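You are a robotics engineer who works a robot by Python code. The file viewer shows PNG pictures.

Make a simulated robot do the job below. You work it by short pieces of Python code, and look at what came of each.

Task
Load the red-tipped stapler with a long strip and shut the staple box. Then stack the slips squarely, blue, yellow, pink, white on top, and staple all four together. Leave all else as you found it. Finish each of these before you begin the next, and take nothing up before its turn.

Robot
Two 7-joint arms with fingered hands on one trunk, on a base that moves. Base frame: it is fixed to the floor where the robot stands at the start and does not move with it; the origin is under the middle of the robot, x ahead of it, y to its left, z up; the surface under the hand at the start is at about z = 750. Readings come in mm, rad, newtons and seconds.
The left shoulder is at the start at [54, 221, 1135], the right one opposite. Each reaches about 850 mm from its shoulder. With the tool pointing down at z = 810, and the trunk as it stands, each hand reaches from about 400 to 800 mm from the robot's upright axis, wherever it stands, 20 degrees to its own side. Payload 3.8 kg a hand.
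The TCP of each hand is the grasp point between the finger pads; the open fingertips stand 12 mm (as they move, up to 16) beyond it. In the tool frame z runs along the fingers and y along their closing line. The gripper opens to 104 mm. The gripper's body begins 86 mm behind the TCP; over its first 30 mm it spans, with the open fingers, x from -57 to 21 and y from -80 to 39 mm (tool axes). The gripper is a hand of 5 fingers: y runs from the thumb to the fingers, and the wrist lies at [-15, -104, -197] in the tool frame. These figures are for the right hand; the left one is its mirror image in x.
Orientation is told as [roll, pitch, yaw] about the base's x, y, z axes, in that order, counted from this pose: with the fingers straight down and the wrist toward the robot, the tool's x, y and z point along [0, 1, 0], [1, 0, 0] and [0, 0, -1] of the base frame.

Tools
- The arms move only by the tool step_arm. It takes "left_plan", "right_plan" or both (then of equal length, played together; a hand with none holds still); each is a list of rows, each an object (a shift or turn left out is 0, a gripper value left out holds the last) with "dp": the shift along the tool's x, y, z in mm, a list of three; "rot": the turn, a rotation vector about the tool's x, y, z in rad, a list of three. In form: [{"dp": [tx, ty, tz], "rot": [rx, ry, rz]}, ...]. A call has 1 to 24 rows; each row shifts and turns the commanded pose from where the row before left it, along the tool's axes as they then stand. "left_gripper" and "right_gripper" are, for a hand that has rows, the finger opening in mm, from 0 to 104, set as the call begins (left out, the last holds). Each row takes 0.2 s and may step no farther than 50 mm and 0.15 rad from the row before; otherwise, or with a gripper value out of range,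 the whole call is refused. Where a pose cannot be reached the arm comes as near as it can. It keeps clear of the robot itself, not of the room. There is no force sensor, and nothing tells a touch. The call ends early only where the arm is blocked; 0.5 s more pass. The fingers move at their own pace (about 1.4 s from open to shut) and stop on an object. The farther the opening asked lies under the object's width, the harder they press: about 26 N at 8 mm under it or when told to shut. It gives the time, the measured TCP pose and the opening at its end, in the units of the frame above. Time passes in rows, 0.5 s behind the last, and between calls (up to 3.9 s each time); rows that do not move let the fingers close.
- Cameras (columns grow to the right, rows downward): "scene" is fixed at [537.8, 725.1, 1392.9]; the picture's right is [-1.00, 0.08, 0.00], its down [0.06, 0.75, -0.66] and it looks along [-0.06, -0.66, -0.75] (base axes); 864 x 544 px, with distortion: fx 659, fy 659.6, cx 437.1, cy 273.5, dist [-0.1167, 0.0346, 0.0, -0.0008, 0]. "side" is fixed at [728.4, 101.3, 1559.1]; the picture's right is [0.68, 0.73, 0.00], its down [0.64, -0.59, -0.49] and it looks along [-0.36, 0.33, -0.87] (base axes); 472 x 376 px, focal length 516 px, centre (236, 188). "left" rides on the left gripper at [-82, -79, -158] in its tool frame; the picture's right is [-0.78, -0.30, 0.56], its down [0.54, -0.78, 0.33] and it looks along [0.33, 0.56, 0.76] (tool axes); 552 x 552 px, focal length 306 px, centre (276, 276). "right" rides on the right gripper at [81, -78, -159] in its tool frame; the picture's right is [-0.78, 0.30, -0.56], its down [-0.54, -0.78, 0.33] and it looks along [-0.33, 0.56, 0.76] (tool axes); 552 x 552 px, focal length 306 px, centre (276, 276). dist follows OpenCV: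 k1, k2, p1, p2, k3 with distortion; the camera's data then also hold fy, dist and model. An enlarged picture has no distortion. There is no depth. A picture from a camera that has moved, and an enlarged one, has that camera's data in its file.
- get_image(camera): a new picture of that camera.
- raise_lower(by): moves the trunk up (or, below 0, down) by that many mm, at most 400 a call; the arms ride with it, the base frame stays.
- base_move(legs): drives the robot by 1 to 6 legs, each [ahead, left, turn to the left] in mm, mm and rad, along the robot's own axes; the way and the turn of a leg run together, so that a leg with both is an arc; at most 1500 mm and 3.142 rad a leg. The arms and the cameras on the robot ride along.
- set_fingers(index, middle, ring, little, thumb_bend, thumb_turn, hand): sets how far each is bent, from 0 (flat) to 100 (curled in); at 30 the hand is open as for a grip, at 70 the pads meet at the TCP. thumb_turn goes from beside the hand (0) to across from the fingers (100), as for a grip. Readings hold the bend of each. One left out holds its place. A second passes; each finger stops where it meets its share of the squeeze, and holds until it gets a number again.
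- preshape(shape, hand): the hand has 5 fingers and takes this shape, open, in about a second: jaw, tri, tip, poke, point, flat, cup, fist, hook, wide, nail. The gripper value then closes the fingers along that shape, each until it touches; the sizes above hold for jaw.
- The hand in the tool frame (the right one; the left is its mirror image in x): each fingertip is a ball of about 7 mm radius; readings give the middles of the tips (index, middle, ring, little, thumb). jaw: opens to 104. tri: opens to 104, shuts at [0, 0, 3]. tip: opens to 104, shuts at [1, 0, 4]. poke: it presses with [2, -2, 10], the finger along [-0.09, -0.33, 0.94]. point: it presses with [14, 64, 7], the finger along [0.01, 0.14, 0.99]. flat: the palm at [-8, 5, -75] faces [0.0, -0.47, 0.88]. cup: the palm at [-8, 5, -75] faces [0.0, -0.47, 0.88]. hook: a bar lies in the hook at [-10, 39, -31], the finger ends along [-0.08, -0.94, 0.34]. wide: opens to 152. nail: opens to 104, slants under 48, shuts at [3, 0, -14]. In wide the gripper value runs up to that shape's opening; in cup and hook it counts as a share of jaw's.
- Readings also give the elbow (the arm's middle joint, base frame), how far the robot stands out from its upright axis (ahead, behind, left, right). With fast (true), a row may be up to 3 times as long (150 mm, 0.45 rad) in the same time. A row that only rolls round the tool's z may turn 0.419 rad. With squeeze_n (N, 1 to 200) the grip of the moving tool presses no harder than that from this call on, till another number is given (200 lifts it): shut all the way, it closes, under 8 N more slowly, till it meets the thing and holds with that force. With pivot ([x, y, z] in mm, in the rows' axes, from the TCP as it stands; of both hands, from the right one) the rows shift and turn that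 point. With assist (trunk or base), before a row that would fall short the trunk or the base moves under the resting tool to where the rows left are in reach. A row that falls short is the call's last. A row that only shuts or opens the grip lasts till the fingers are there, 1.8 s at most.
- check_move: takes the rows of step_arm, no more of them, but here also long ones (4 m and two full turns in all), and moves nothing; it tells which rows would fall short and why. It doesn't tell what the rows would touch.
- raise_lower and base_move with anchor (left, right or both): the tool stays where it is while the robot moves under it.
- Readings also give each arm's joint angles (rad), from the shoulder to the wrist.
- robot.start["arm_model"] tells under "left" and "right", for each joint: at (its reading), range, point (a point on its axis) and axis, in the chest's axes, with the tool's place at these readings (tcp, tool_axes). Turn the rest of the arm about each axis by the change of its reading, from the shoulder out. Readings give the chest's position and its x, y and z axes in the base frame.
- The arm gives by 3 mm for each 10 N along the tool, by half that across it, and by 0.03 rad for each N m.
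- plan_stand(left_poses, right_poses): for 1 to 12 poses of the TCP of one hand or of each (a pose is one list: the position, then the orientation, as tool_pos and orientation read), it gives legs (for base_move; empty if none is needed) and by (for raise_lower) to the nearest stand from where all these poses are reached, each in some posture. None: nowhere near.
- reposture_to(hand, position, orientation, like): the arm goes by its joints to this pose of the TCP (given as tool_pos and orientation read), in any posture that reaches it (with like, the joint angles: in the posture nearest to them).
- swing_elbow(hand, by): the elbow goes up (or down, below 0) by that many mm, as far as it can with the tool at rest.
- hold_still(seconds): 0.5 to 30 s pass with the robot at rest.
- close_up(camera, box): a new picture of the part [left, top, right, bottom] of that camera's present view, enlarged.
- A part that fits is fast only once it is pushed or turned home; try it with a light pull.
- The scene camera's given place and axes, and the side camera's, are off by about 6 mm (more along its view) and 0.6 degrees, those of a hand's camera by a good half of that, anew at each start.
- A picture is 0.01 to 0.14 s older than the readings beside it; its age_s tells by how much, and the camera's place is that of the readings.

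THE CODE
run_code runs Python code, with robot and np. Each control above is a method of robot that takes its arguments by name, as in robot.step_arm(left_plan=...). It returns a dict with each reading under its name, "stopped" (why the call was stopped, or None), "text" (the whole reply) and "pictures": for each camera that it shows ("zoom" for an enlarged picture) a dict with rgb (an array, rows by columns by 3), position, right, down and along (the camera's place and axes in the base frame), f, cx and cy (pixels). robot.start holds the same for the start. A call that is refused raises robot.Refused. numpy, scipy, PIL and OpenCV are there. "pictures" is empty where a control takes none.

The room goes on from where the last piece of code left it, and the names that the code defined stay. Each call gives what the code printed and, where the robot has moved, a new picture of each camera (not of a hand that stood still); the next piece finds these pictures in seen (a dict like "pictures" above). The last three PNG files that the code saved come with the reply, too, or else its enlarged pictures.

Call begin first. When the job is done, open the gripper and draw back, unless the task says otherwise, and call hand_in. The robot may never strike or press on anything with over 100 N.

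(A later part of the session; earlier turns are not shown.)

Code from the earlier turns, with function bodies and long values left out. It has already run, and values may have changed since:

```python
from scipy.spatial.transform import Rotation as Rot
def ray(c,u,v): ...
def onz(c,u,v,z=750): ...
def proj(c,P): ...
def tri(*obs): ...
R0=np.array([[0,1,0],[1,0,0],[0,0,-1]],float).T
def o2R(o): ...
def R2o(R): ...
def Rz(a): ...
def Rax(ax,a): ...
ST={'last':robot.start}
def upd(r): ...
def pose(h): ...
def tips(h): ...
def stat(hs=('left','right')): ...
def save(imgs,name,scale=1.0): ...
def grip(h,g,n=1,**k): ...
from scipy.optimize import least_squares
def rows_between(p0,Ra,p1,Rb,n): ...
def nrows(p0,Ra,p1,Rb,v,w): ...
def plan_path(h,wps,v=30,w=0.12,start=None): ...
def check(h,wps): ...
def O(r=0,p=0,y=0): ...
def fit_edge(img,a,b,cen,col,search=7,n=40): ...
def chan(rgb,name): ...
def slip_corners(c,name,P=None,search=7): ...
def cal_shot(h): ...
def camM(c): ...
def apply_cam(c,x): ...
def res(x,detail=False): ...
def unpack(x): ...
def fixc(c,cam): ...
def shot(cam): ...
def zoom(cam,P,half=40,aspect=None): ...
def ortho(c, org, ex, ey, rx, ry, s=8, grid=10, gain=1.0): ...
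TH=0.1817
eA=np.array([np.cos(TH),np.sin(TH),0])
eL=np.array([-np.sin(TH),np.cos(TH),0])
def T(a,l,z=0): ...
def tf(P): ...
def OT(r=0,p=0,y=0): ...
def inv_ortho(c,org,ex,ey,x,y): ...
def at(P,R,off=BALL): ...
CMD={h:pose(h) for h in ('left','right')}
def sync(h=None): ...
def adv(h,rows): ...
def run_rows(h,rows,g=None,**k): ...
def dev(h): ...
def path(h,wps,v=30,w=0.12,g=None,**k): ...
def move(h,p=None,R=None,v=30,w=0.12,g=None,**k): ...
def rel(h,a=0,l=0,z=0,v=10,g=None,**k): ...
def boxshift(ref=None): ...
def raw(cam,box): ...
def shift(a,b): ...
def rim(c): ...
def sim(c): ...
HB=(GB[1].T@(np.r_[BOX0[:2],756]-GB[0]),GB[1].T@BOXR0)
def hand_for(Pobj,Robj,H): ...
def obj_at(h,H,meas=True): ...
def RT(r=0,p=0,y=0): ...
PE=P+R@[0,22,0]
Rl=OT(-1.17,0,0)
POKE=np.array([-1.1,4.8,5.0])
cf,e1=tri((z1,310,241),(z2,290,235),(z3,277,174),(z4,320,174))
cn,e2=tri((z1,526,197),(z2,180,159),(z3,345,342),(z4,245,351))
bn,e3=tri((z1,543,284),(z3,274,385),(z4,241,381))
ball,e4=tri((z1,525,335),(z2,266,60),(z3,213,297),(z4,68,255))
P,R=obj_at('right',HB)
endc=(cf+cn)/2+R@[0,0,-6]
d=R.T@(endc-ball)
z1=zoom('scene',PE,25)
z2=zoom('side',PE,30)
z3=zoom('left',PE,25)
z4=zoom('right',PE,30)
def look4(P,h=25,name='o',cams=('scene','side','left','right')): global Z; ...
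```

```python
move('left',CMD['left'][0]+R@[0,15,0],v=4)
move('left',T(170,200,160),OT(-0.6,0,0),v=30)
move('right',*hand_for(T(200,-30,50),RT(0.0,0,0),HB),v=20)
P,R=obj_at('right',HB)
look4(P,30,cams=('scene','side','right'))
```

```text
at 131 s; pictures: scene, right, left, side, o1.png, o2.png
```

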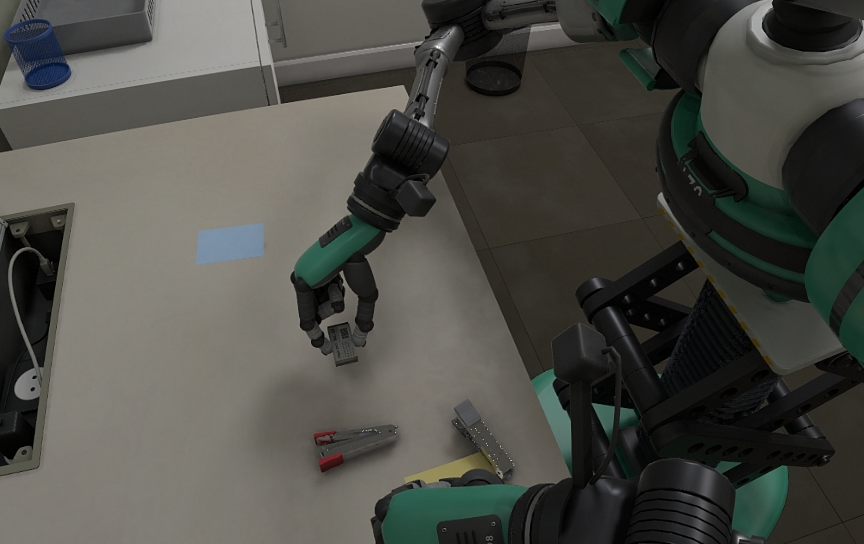

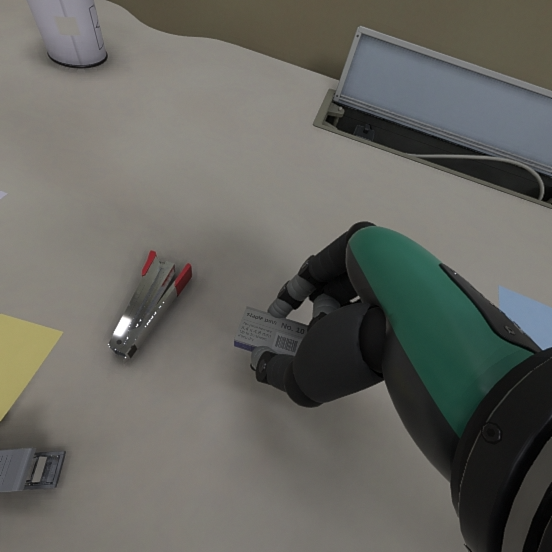

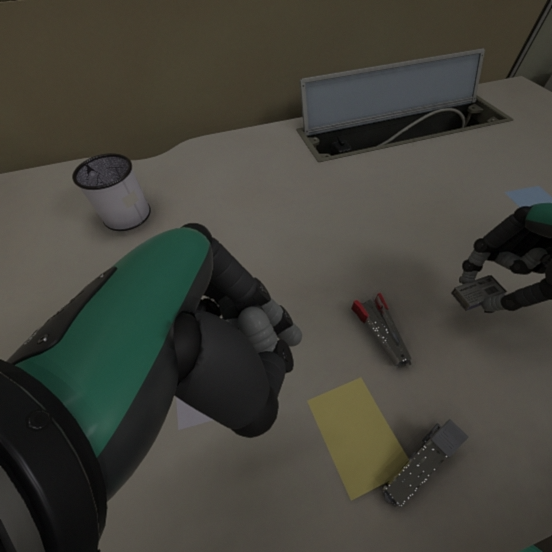

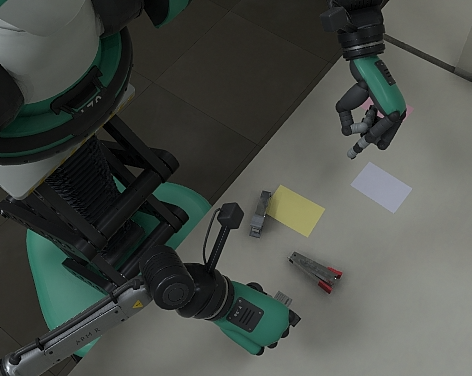

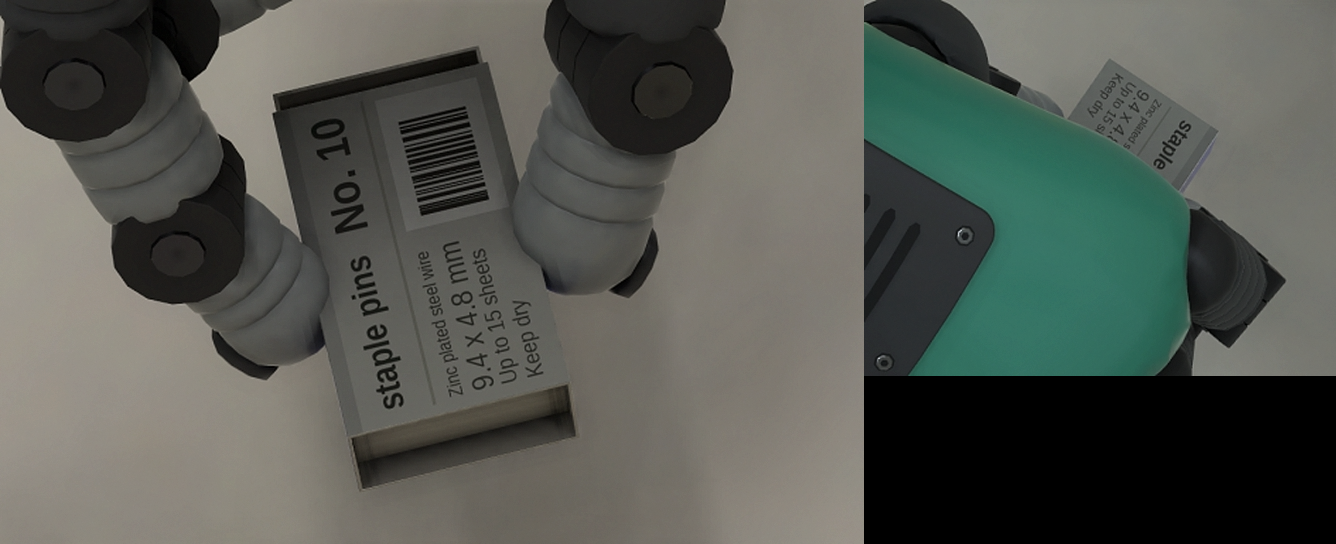

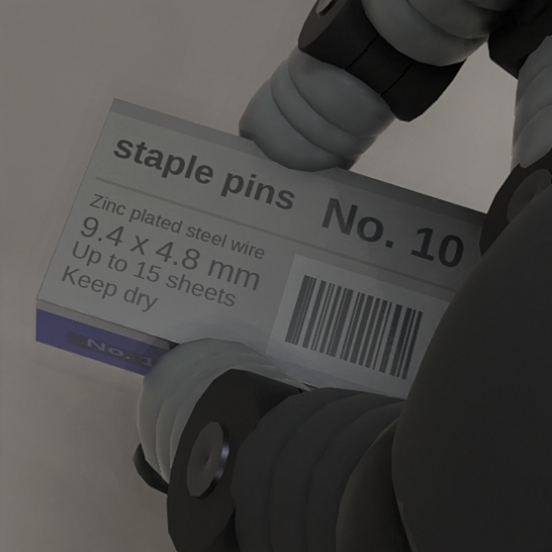

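```python
def fitpose(obs,P0,R0_,planar=False,z=None):
    def f(x):
        R=Rot.from_rotvec(x[3:]).as_matrix()@R0_;P=P0+x[:3];out=[]
        for c,X,u,v in obs:
            Q=P+R@np.array(X,float);out.append((proj(c,Q)-[u,v])*((Q-c['position'])@c['along'])/c['f'])
        out=np.concatenate(out)
        if planar: out=np.r_[out,x[3:5]*1e3,(x[2])*10]
        return out
    s=least_squares(f,np.zeros(6));x=s.x
    return P0+x[:3],Rot.from_rotvec(x[3:]).as_matrix()@R0_,np.abs(s.fun).max()
def rpyT(R): return Rot.from_matrix(Rz(-TH)@R).as_euler('xyz')
w,L,hh=12.5,22,5.7
S,D,Rr=Z['scene'],Z['side'],Z['right']
P1,R1,e=fitpose([(S,(-w,L,hh),568,384),(S,(w,L,hh),346,436),(S,(w,-L,hh),273,113),(S,(-w,-L,hh),488,62),(S,(w,L,-hh),361,490),(S,(-w,L,-hh),578,436),(D,(-w,L,hh),245,59),(D,(w,L,hh),354,130),(Rr,(w,L,hh),114,98),(Rr,(-w,L,hh),37,299),(Rr,(-w,L,-hh),36,340)],P,R)
print(tf(P1),rpyT(R1),e)
p,Rh=CMD['right'];HB=(Rh.T@(P1-p),Rh.T@R1)
Rt=RT(0.03,0,0)
move('right',*hand_for(T(190,-50,20),Rt,HB),v=10,w=0.06)
move('right',*hand_for(T(190,-50,5.9),Rt,HB),v=3)
print(tf(tips('right')),rpyT(CMD['right'][1]@R0.T))
look4(T(190,-50,6),30,cams=('scene','right'))
```

```text
[200.41 -31.7   51.27] [-0.07  0.01  0.03] 1.0851747662542386
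[[ 208.07  -48.46    9.26]
 [ 186.97  -86.57   57.82]
 [ 184.69 -104.62   55.3 ]
 [ 183.65 -117.58   53.2 ]
 [ 173.58  -47.37   10.09]] [ 0.54 -0.   -0.03]
at 134 s; pictures: scene, right, side, o1.png
```

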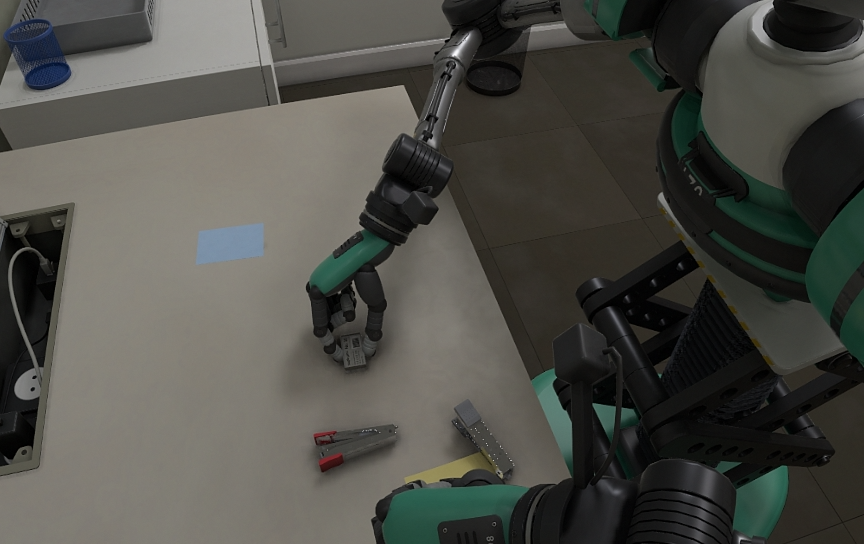

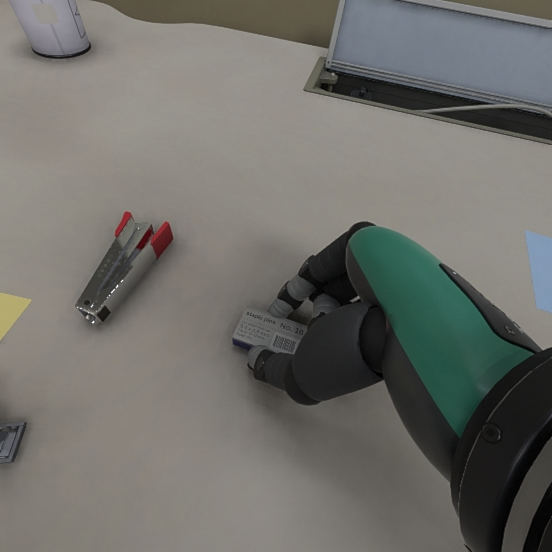

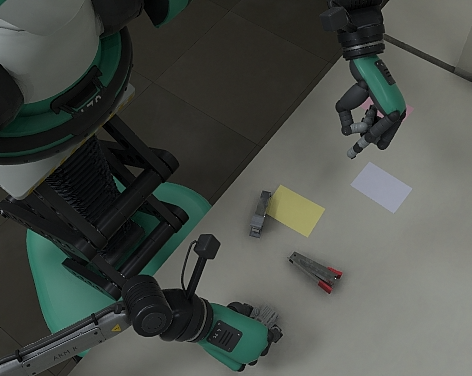

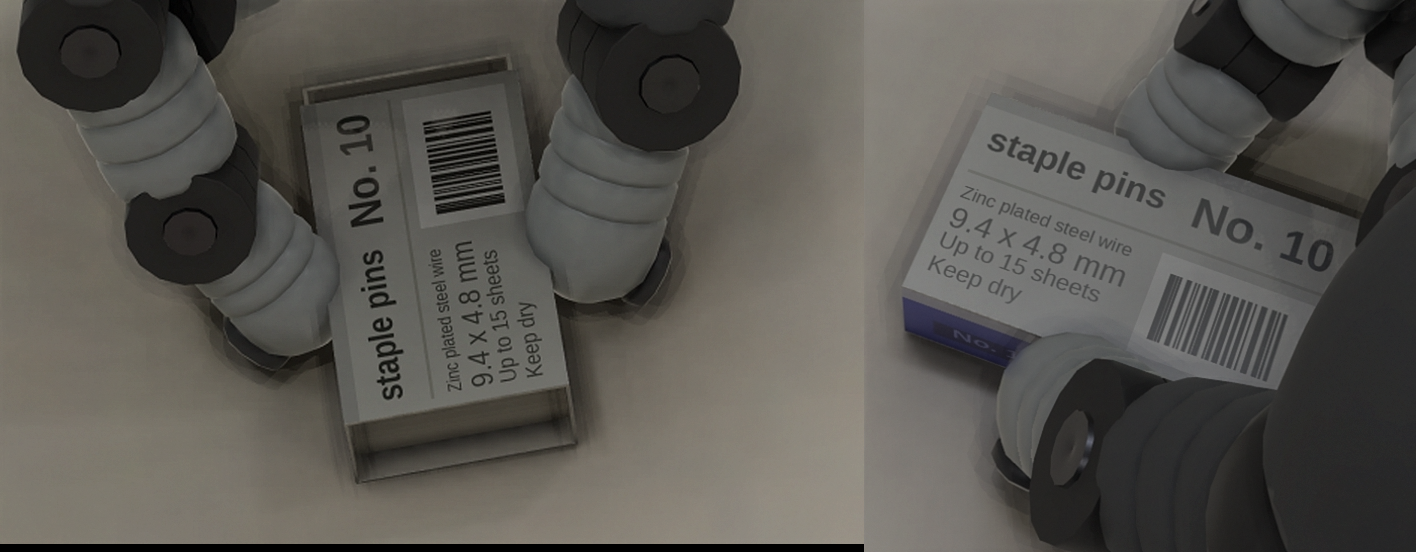

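```python
grip('right',38)
Rr_=OT(0.55,0,0)
move('right',at(T(190,-76,9.5),Rr_),Rr_,v=6)
upd(robot.preshape(shape='tip',hand='left'));grip('left',42)
Rl=OT(-0.55,0,0)
print(check('left',[(at(T(190,-20,70),Rl),Rl),(at(T(190,-42,9),Rl),Rl)]))
look4(T(190,-55,6),30,cams=('scene','right'))
save([ortho(Z['scene'],T(0,0,11.4),eA,eL,(165,215),(-90,-20),gain=1.5),ortho(Z['right'],T(0,0,11.4),eA,eL,(165,215),(-90,-20),gain=1.3)],'o2.png')
move('left',at(T(190,-20,70),Rl),Rl,v=30)
```

```text
every row is in reach
left fingertips at the last pose, as now bent (base frame): [[623.0, 293.0, 758.0], [585.0, 321.0, 797.0], [579.0, 338.0, 796.0], [575.0, 351.0, 795.0], [566.0, 283.0, 759.0]]
at 142 s; pictures: scene, right, left, side, o1.png, o2.png
```

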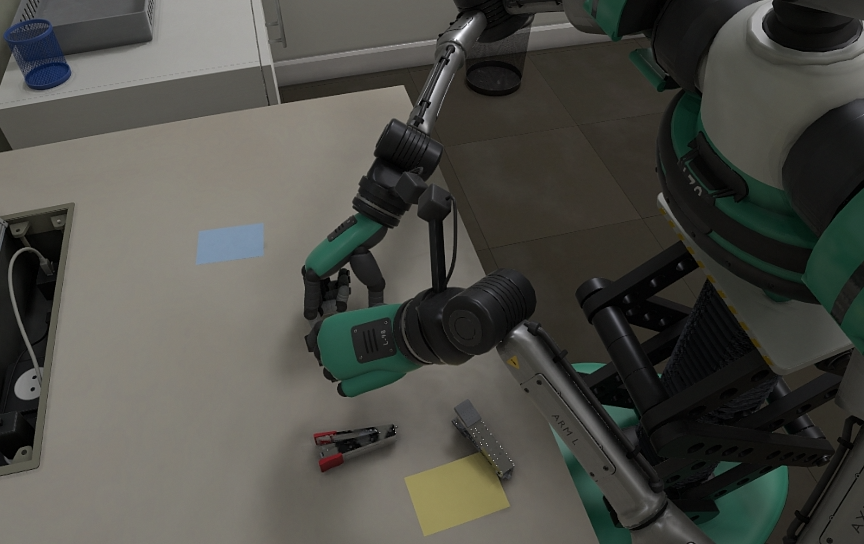

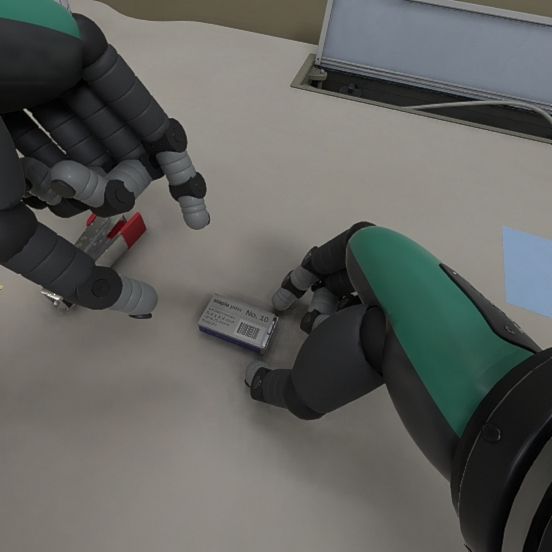

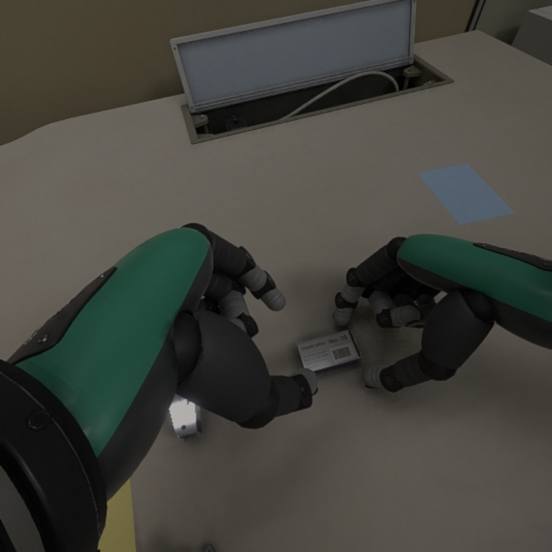

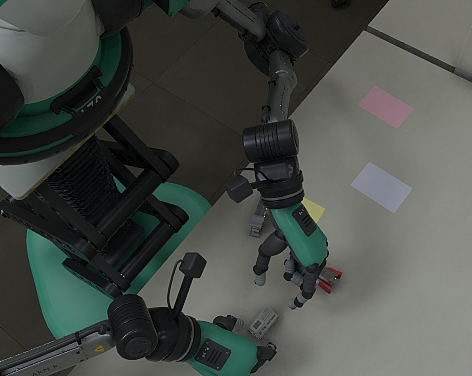

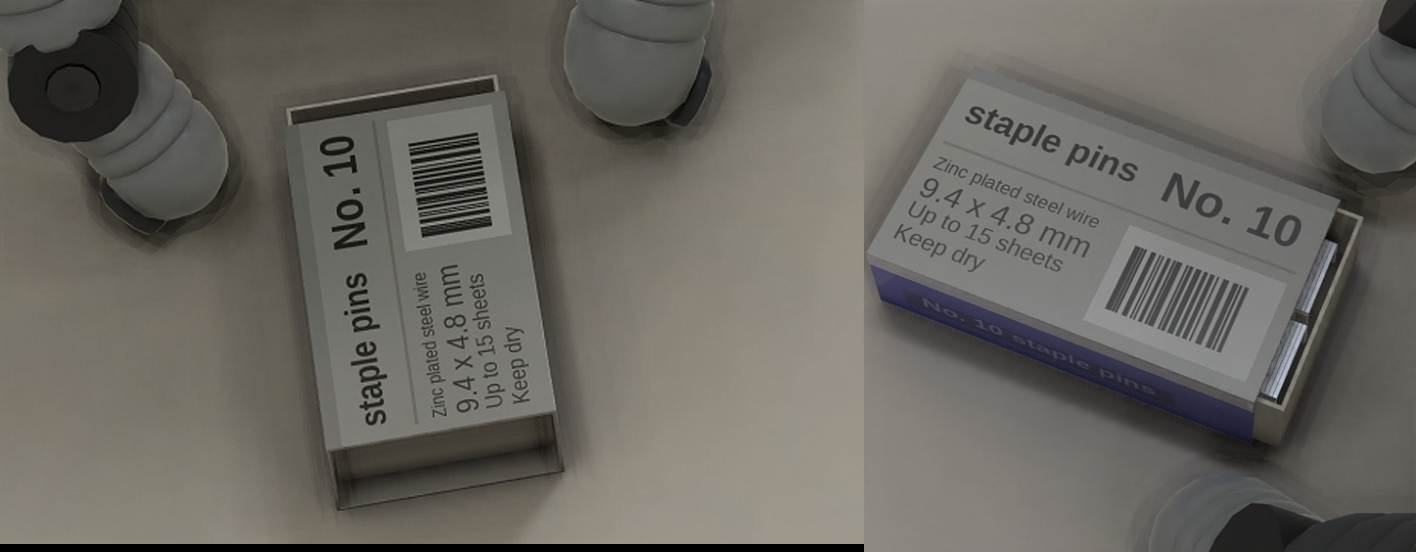

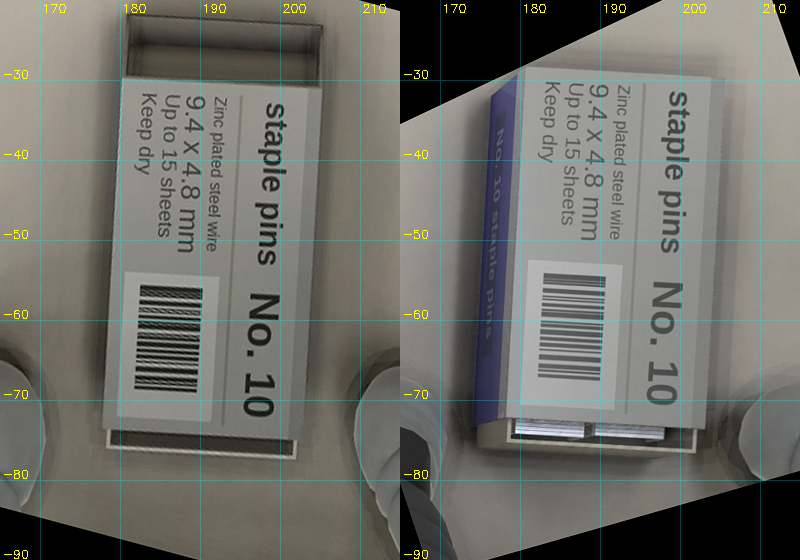

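```python
Rr_=OT(0.62,0,-0.055);Rl=OT(-0.62,0,-0.055)
move('right',at(T(190.2,-76.5,9.0),Rr_),Rr_,v=4,g=34)
move('left',at(T(192.2,-39,30),Rl),Rl,v=15,g=38)
move('left',at(T(192.2,-39,8.8),Rl),Rl,v=6)
print(tf(tips('left'))[[0,4]],dev('left'),dev('right'))
grip('left',10,squeeze_n=10);grip('left',10,n=2)
print(tf(tips('left'))[[0,4]],tf(tips('right'))[[0,4]])
look4(T(190,-60,6),35,cams=('left','right'))
```

```text
[[217.47 -41.54   9.84]
 [163.93 -37.12  10.35]] (array([-1.22,  0.23,  1.13]), array([-1.94,  1.11, -0.7 ])) (array([-0.16, -0.62,  0.63]), array([-8.21, -3.56,  0.28]))
[[207.24 -40.15   7.9 ]
 [173.7  -38.2    9.41]] [[211.76 -77.31  10.59]
 [163.56 -74.15   9.75]]
at 147 s; pictures: scene, right, left, side, o1.png
```

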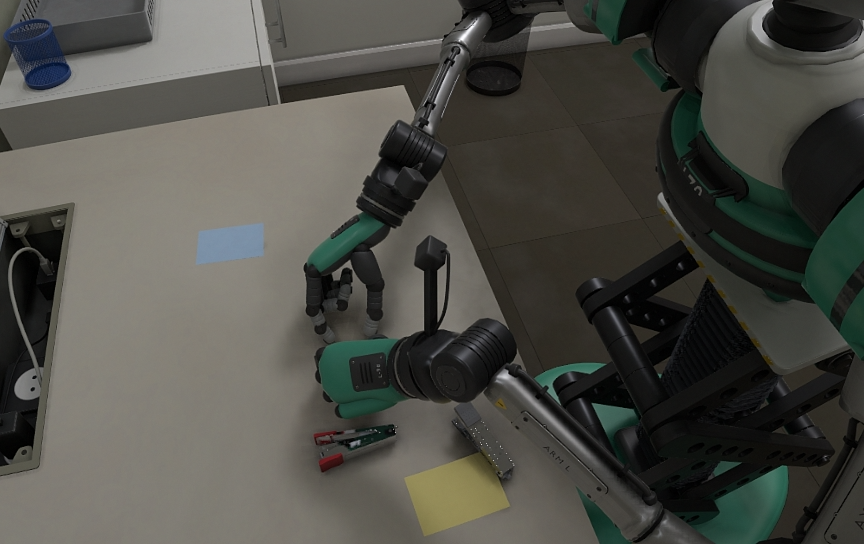

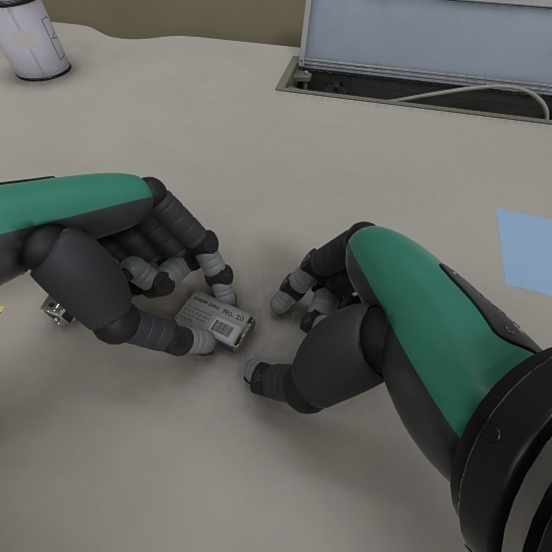

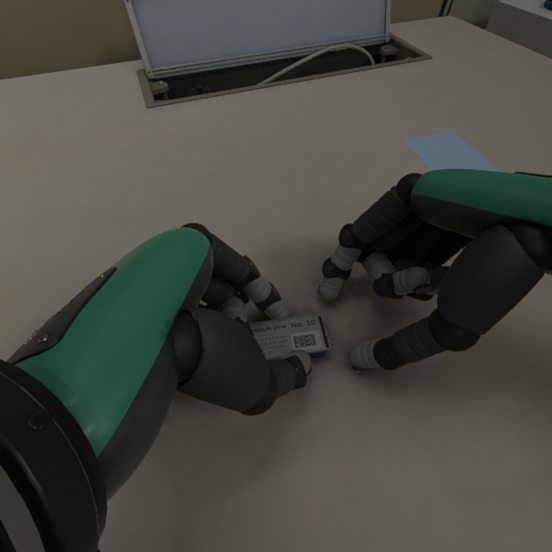

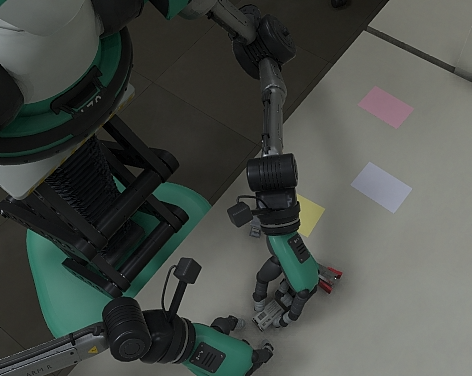

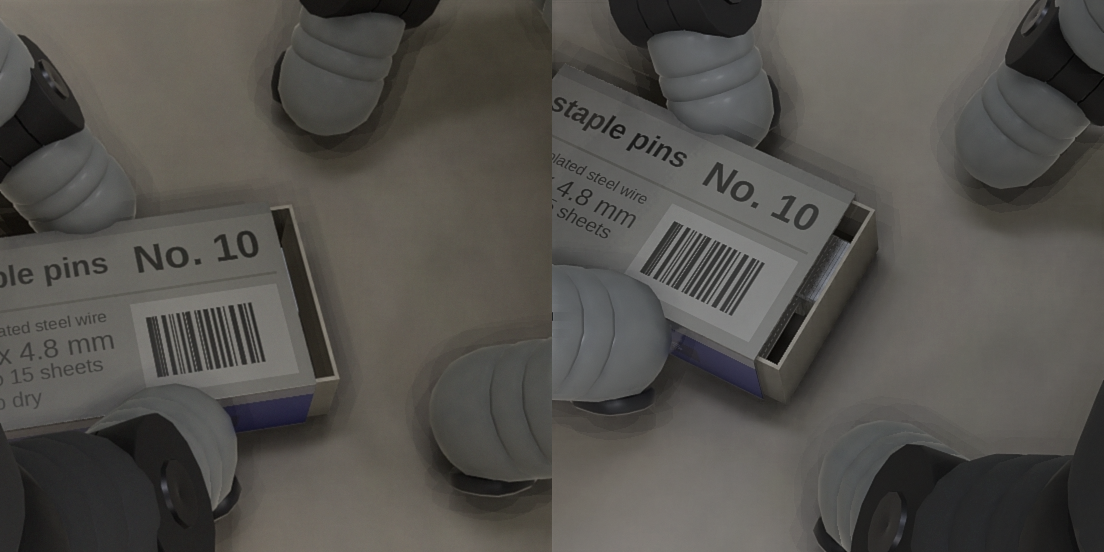

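```python
Lc,Rc=Z['left'],Z['right']
P1,R1,e=fitpose([(Lc,(w,-L,hh),269,203),(Lc,(-w,-L,hh),314,384),(Lc,(-w,-L,-hh),306,421),(Rc,(w,-L,hh),303,193),(Rc,(-w,-L,hh),202,364),(Rc,(-w,-L,-hh),210,398),(Rc,(w,L,hh),17,64)],T(190,-40,6),RT())
print(tf(P1),rpyT(R1),e)
print(tf(tri((Lc,290,205),(Rc,323,211))[0]),tf(tri((Lc,338,378),(Rc,226,371))[0]))
print(tf(tri((Lc,330,85),(Rc,455,135))[0]),tf(tri((Lc,495,410),(Rc,335,490))[0]),tf(tips('right'))[[0,4]])
print(tf(tips('left')),ST['last']['left_fingertips'],ST['last']['left_bend'])
look4(T(190,-45,6),45,cams=('side','right'))
```

```text
[190.49 -37.36   7.17] [-0.    0.   -0.22] 0.9795248296639635
[196.78 -64.14  11.6 ] [173.47 -59.12  12.26]
[212.08 -77.54  10.53] [163.87 -75.24  10.08] [[211.76 -77.31  10.59]
 [163.56 -74.15   9.75]]
[[207.24 -40.15   7.9 ]
 [189.73   2.71  51.96]
 [187.99  21.64  48.88]
 [186.75  33.47  44.69]
 [173.7  -38.2    9.41]] [[-0.3, 17.1, 4.1], [8.2, -2.9, -56.0], [25.3, -5.7, -64.4], [37.3, -7.6, -67.8], [-1.1, -16.5, 2.9]] [62.0, 99.0, 100.0, 100.0, 62.0, 100.0]
at 147 s; pictures: o1.png
```

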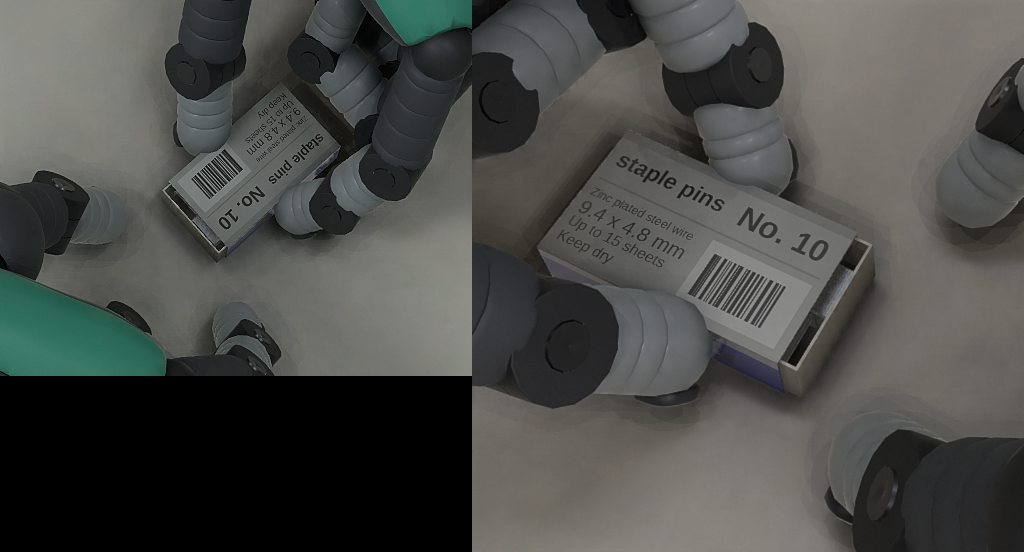

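```python
p,Rh=CMD['left'];HBL=(Rh.T@(P1-p),Rh.T@R1)
move('left',*hand_for(T(190,-37,12),RT(0,0,-0.1),HBL),v=3,w=0.03)
P,R=obj_at('left',HBL,False)
Rr_=OT(0.62,0,-0.1)
move('right',at(P+R@[1.2,-25,0],Rr_),Rr_,v=4)
look4(P+R@[0,-22,0],30,cams=('side','left','right'))
print(R.T@(tips('right')[0]-P),R.T@(tips('right')[4]-P))
```

```text
[ 23.2  -25.48   0.72] [-24.6  -26.06  -0.33]
at 150 s; pictures: scene, right, left, side, o1.png, o2.png
```

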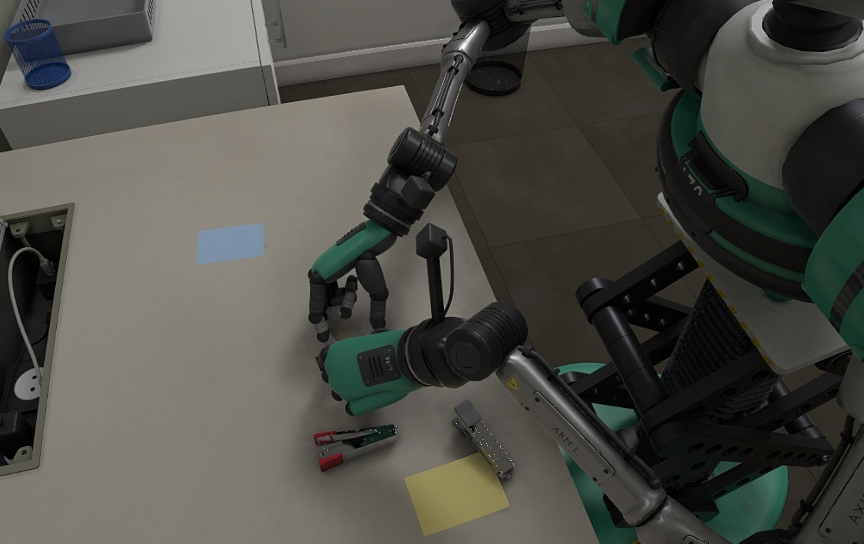

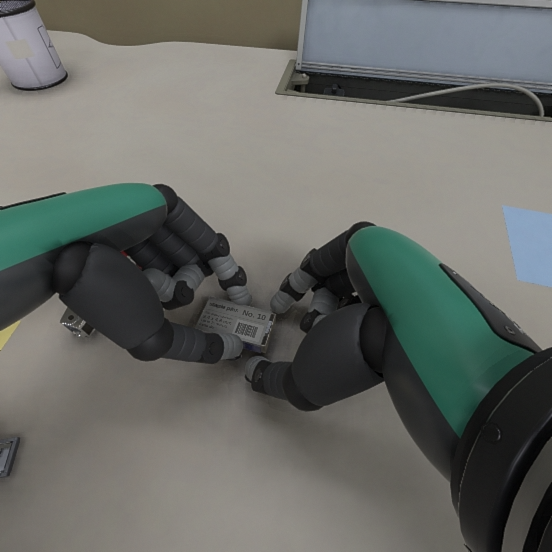

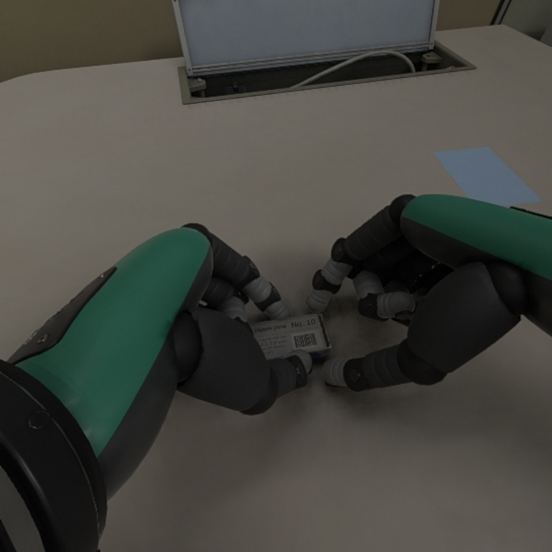

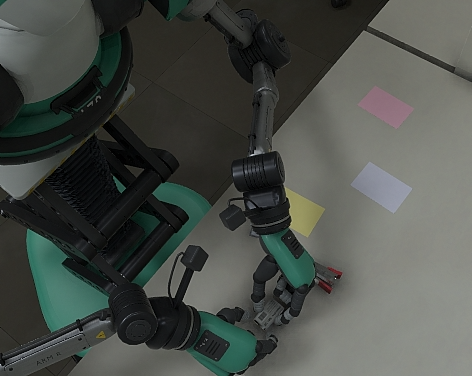

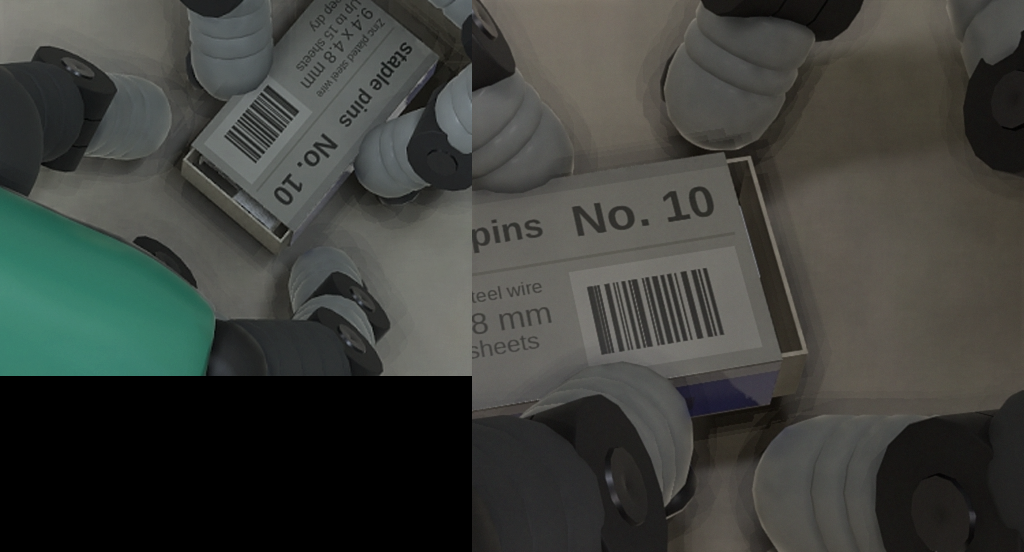

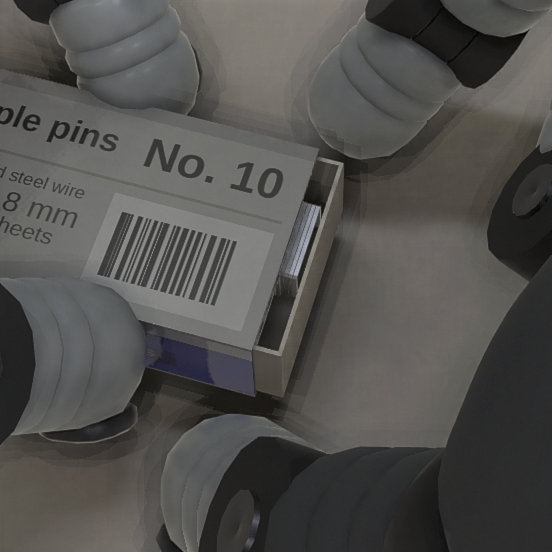

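```python
move('right',CMD['right'][0]+R@[0.3,1.2,0],v=2)
grip('right',10,squeeze_n=4);grip('right',10,n=3)
print(R.T@(tips('right')[0]-P),R.T@(tips('right')[4]-P),ST['last']['right_finger_gap'])
za=zoom('right',P+R@[0,-22,0],30)
move('right',CMD['right'][0]+R@[0,-8,0],v=1.5)
print(R.T@(tips('right')[0]-P),R.T@(tips('right')[4]-P),ST['last']['right_finger_gap'])
look4(P+R@[0,-22,0],30,cams=('left','right'));save([za['rgb']],'o2.png')
```

```text
[ 18.65 -24.26   0.14] [-16.65 -24.69  -0.32] 18.0
[ 17.5  -31.91  -2.08] [-16.31 -33.18  -0.41] 15.7
at 155 s; pictures: scene, right, side, o1.png, o2.png
```

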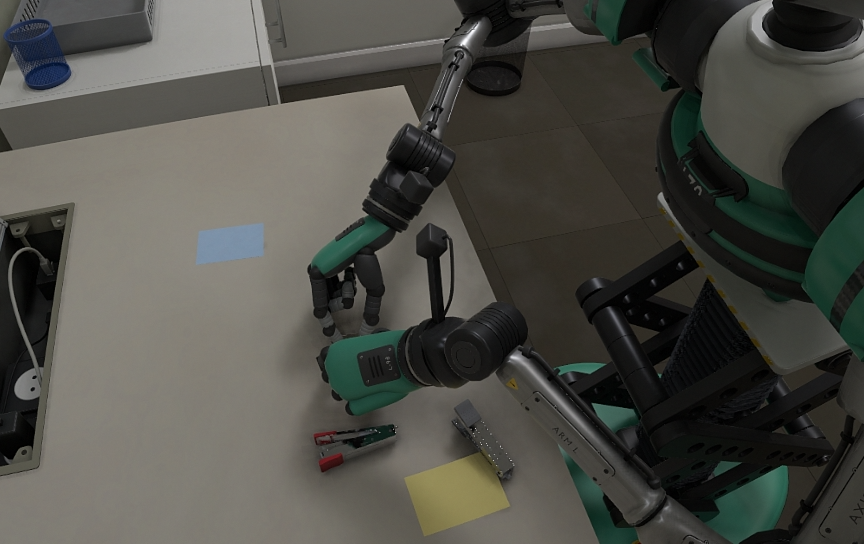

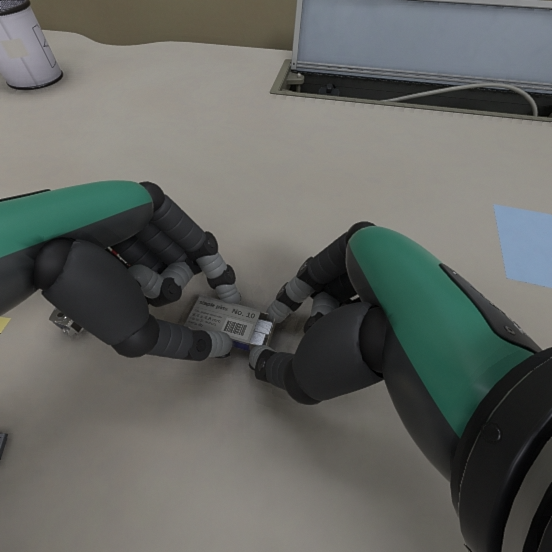

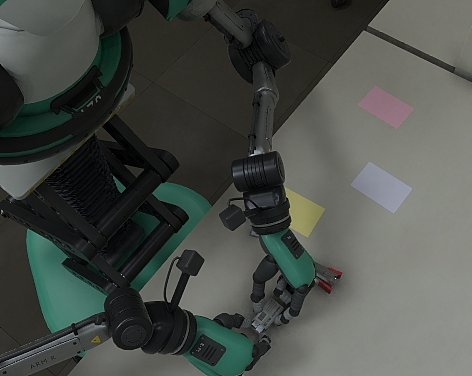

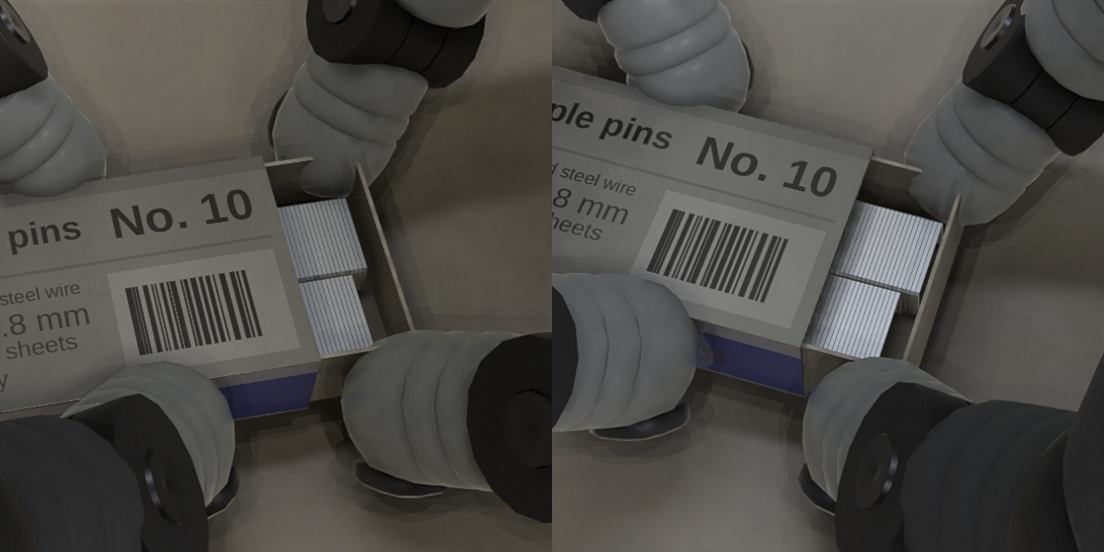

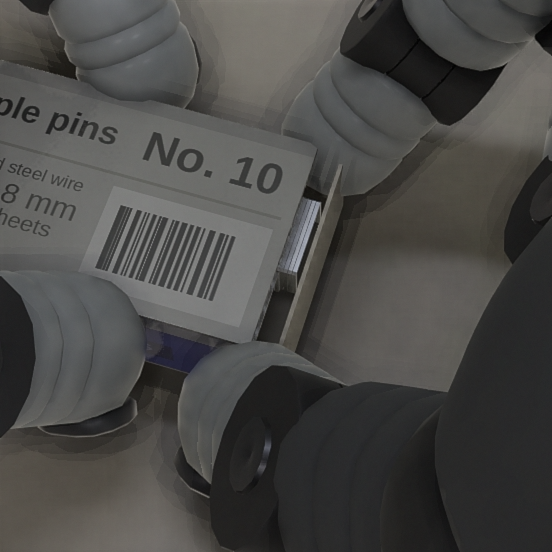

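```python
move('right',CMD['right'][0]+R@[0,-21,0],v=2.5)
print(R.T@(tips('right')[0]-P),R.T@(tips('right')[4]-P),ST['last']['right_finger_gap'])
look4(P+R@[0,-36,0],28,cams=('scene','side','left','right'))
```

```text
[ 17.19 -51.65  -1.75] [-16.62 -52.92  -0.14] 15.3
at 157 s; pictures: scene, right, side, o1.png, o2.png
```

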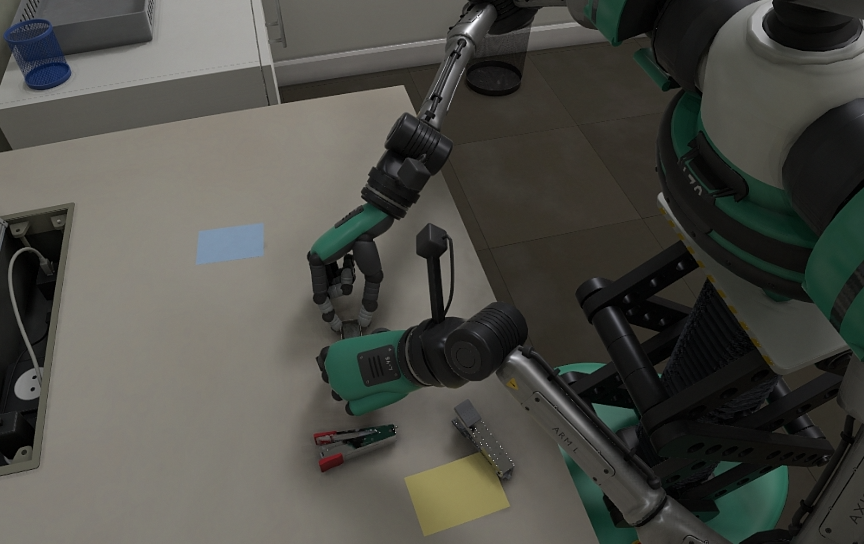

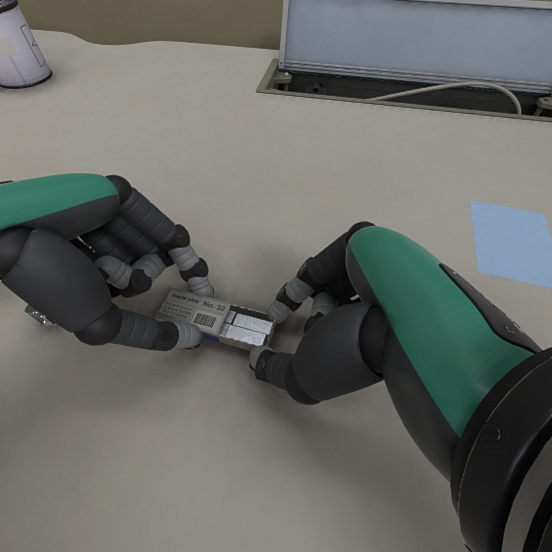

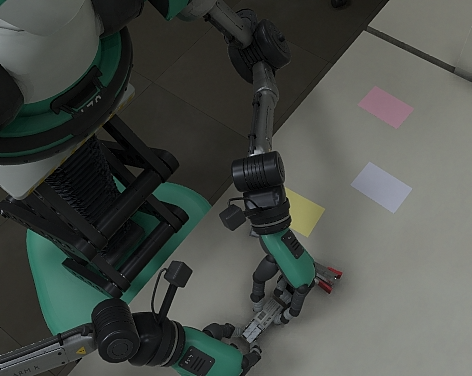

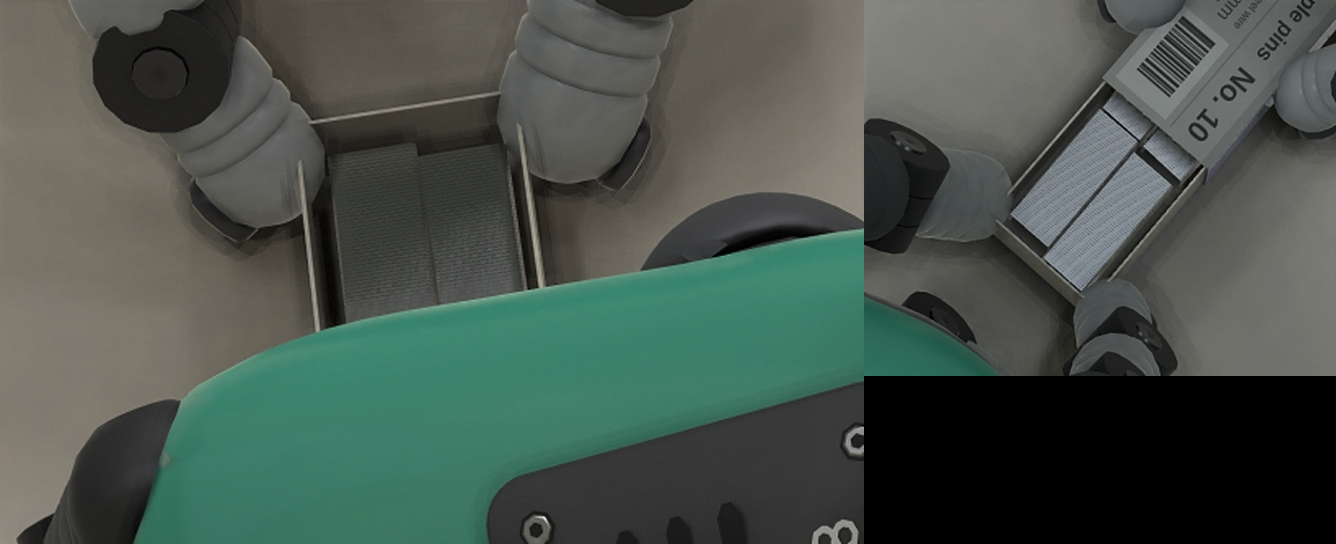

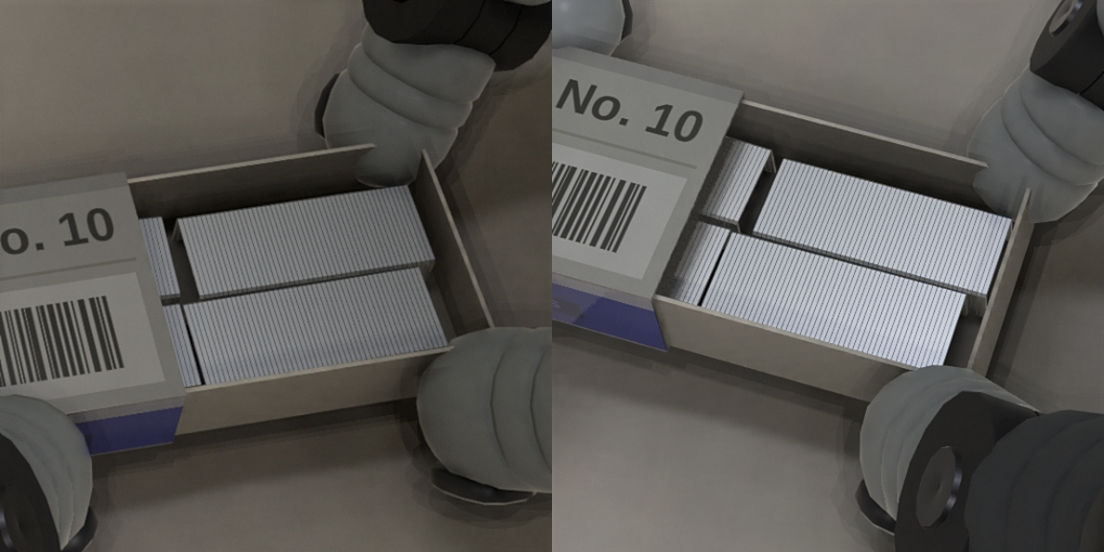

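```python
Lc,Rc,D=Z['left'],Z['right'],Z['side']
for nm,o in [('farstrip rear far',[(Lc,178,219),(Rc,230,159)]),('farstrip front far',[(Lc,407,185),(Rc,456,219)]),('farstrip front near',[(Lc,434,260),(Rc,434,295)]),('farstrip rear near',[(Lc,199,295),(Rc,201,230)]),('near front',[(Lc,421,268),(Rc,414,296)]),('near rear',[(Lc,184,305),(Rc,180,234)]),('sleeve far',[(Lc,125,173),(Rc,190,91)]),('sleeve near',[(Lc,184,398),(Rc,102,294)]),('tray front far',[(Lc,424,151),(Rc,478,189)])]:
    q,e=tri(*o);print(nm,R.T@(q-P),e)
grip('right',36)
move('right',CMD['right'][0]+R@[0,-25,25],v=8)
look4(P+R@[0,-15,0],40,cams=('side','left','right'))
```

```text
farstrip rear far [  8.33 -27.24   2.21] [1.37 1.37]
farstrip front far [  8.77 -51.81   2.35] [1.37 1.37]
farstrip front near [  0.38 -52.19   1.69] [1.38 1.38]
farstrip rear near [ -0.17 -27.41   2.04] [1.42 1.42]
near front [ -0.54 -50.41   2.21] [1.37 1.37]
near rear [ -1.21 -25.59   2.23] [1.32 1.32]
sleeve far [ 11.89 -21.87   7.3 ] [1.5 1.5]
sleeve near [-12.03 -22.32   6.93] [1.79 1.79]
tray front far [ 10.82 -53.46   5.8 ] [1.5 1.5]
at 160 s; pictures: scene, right, side, o1.png, o2.png
```

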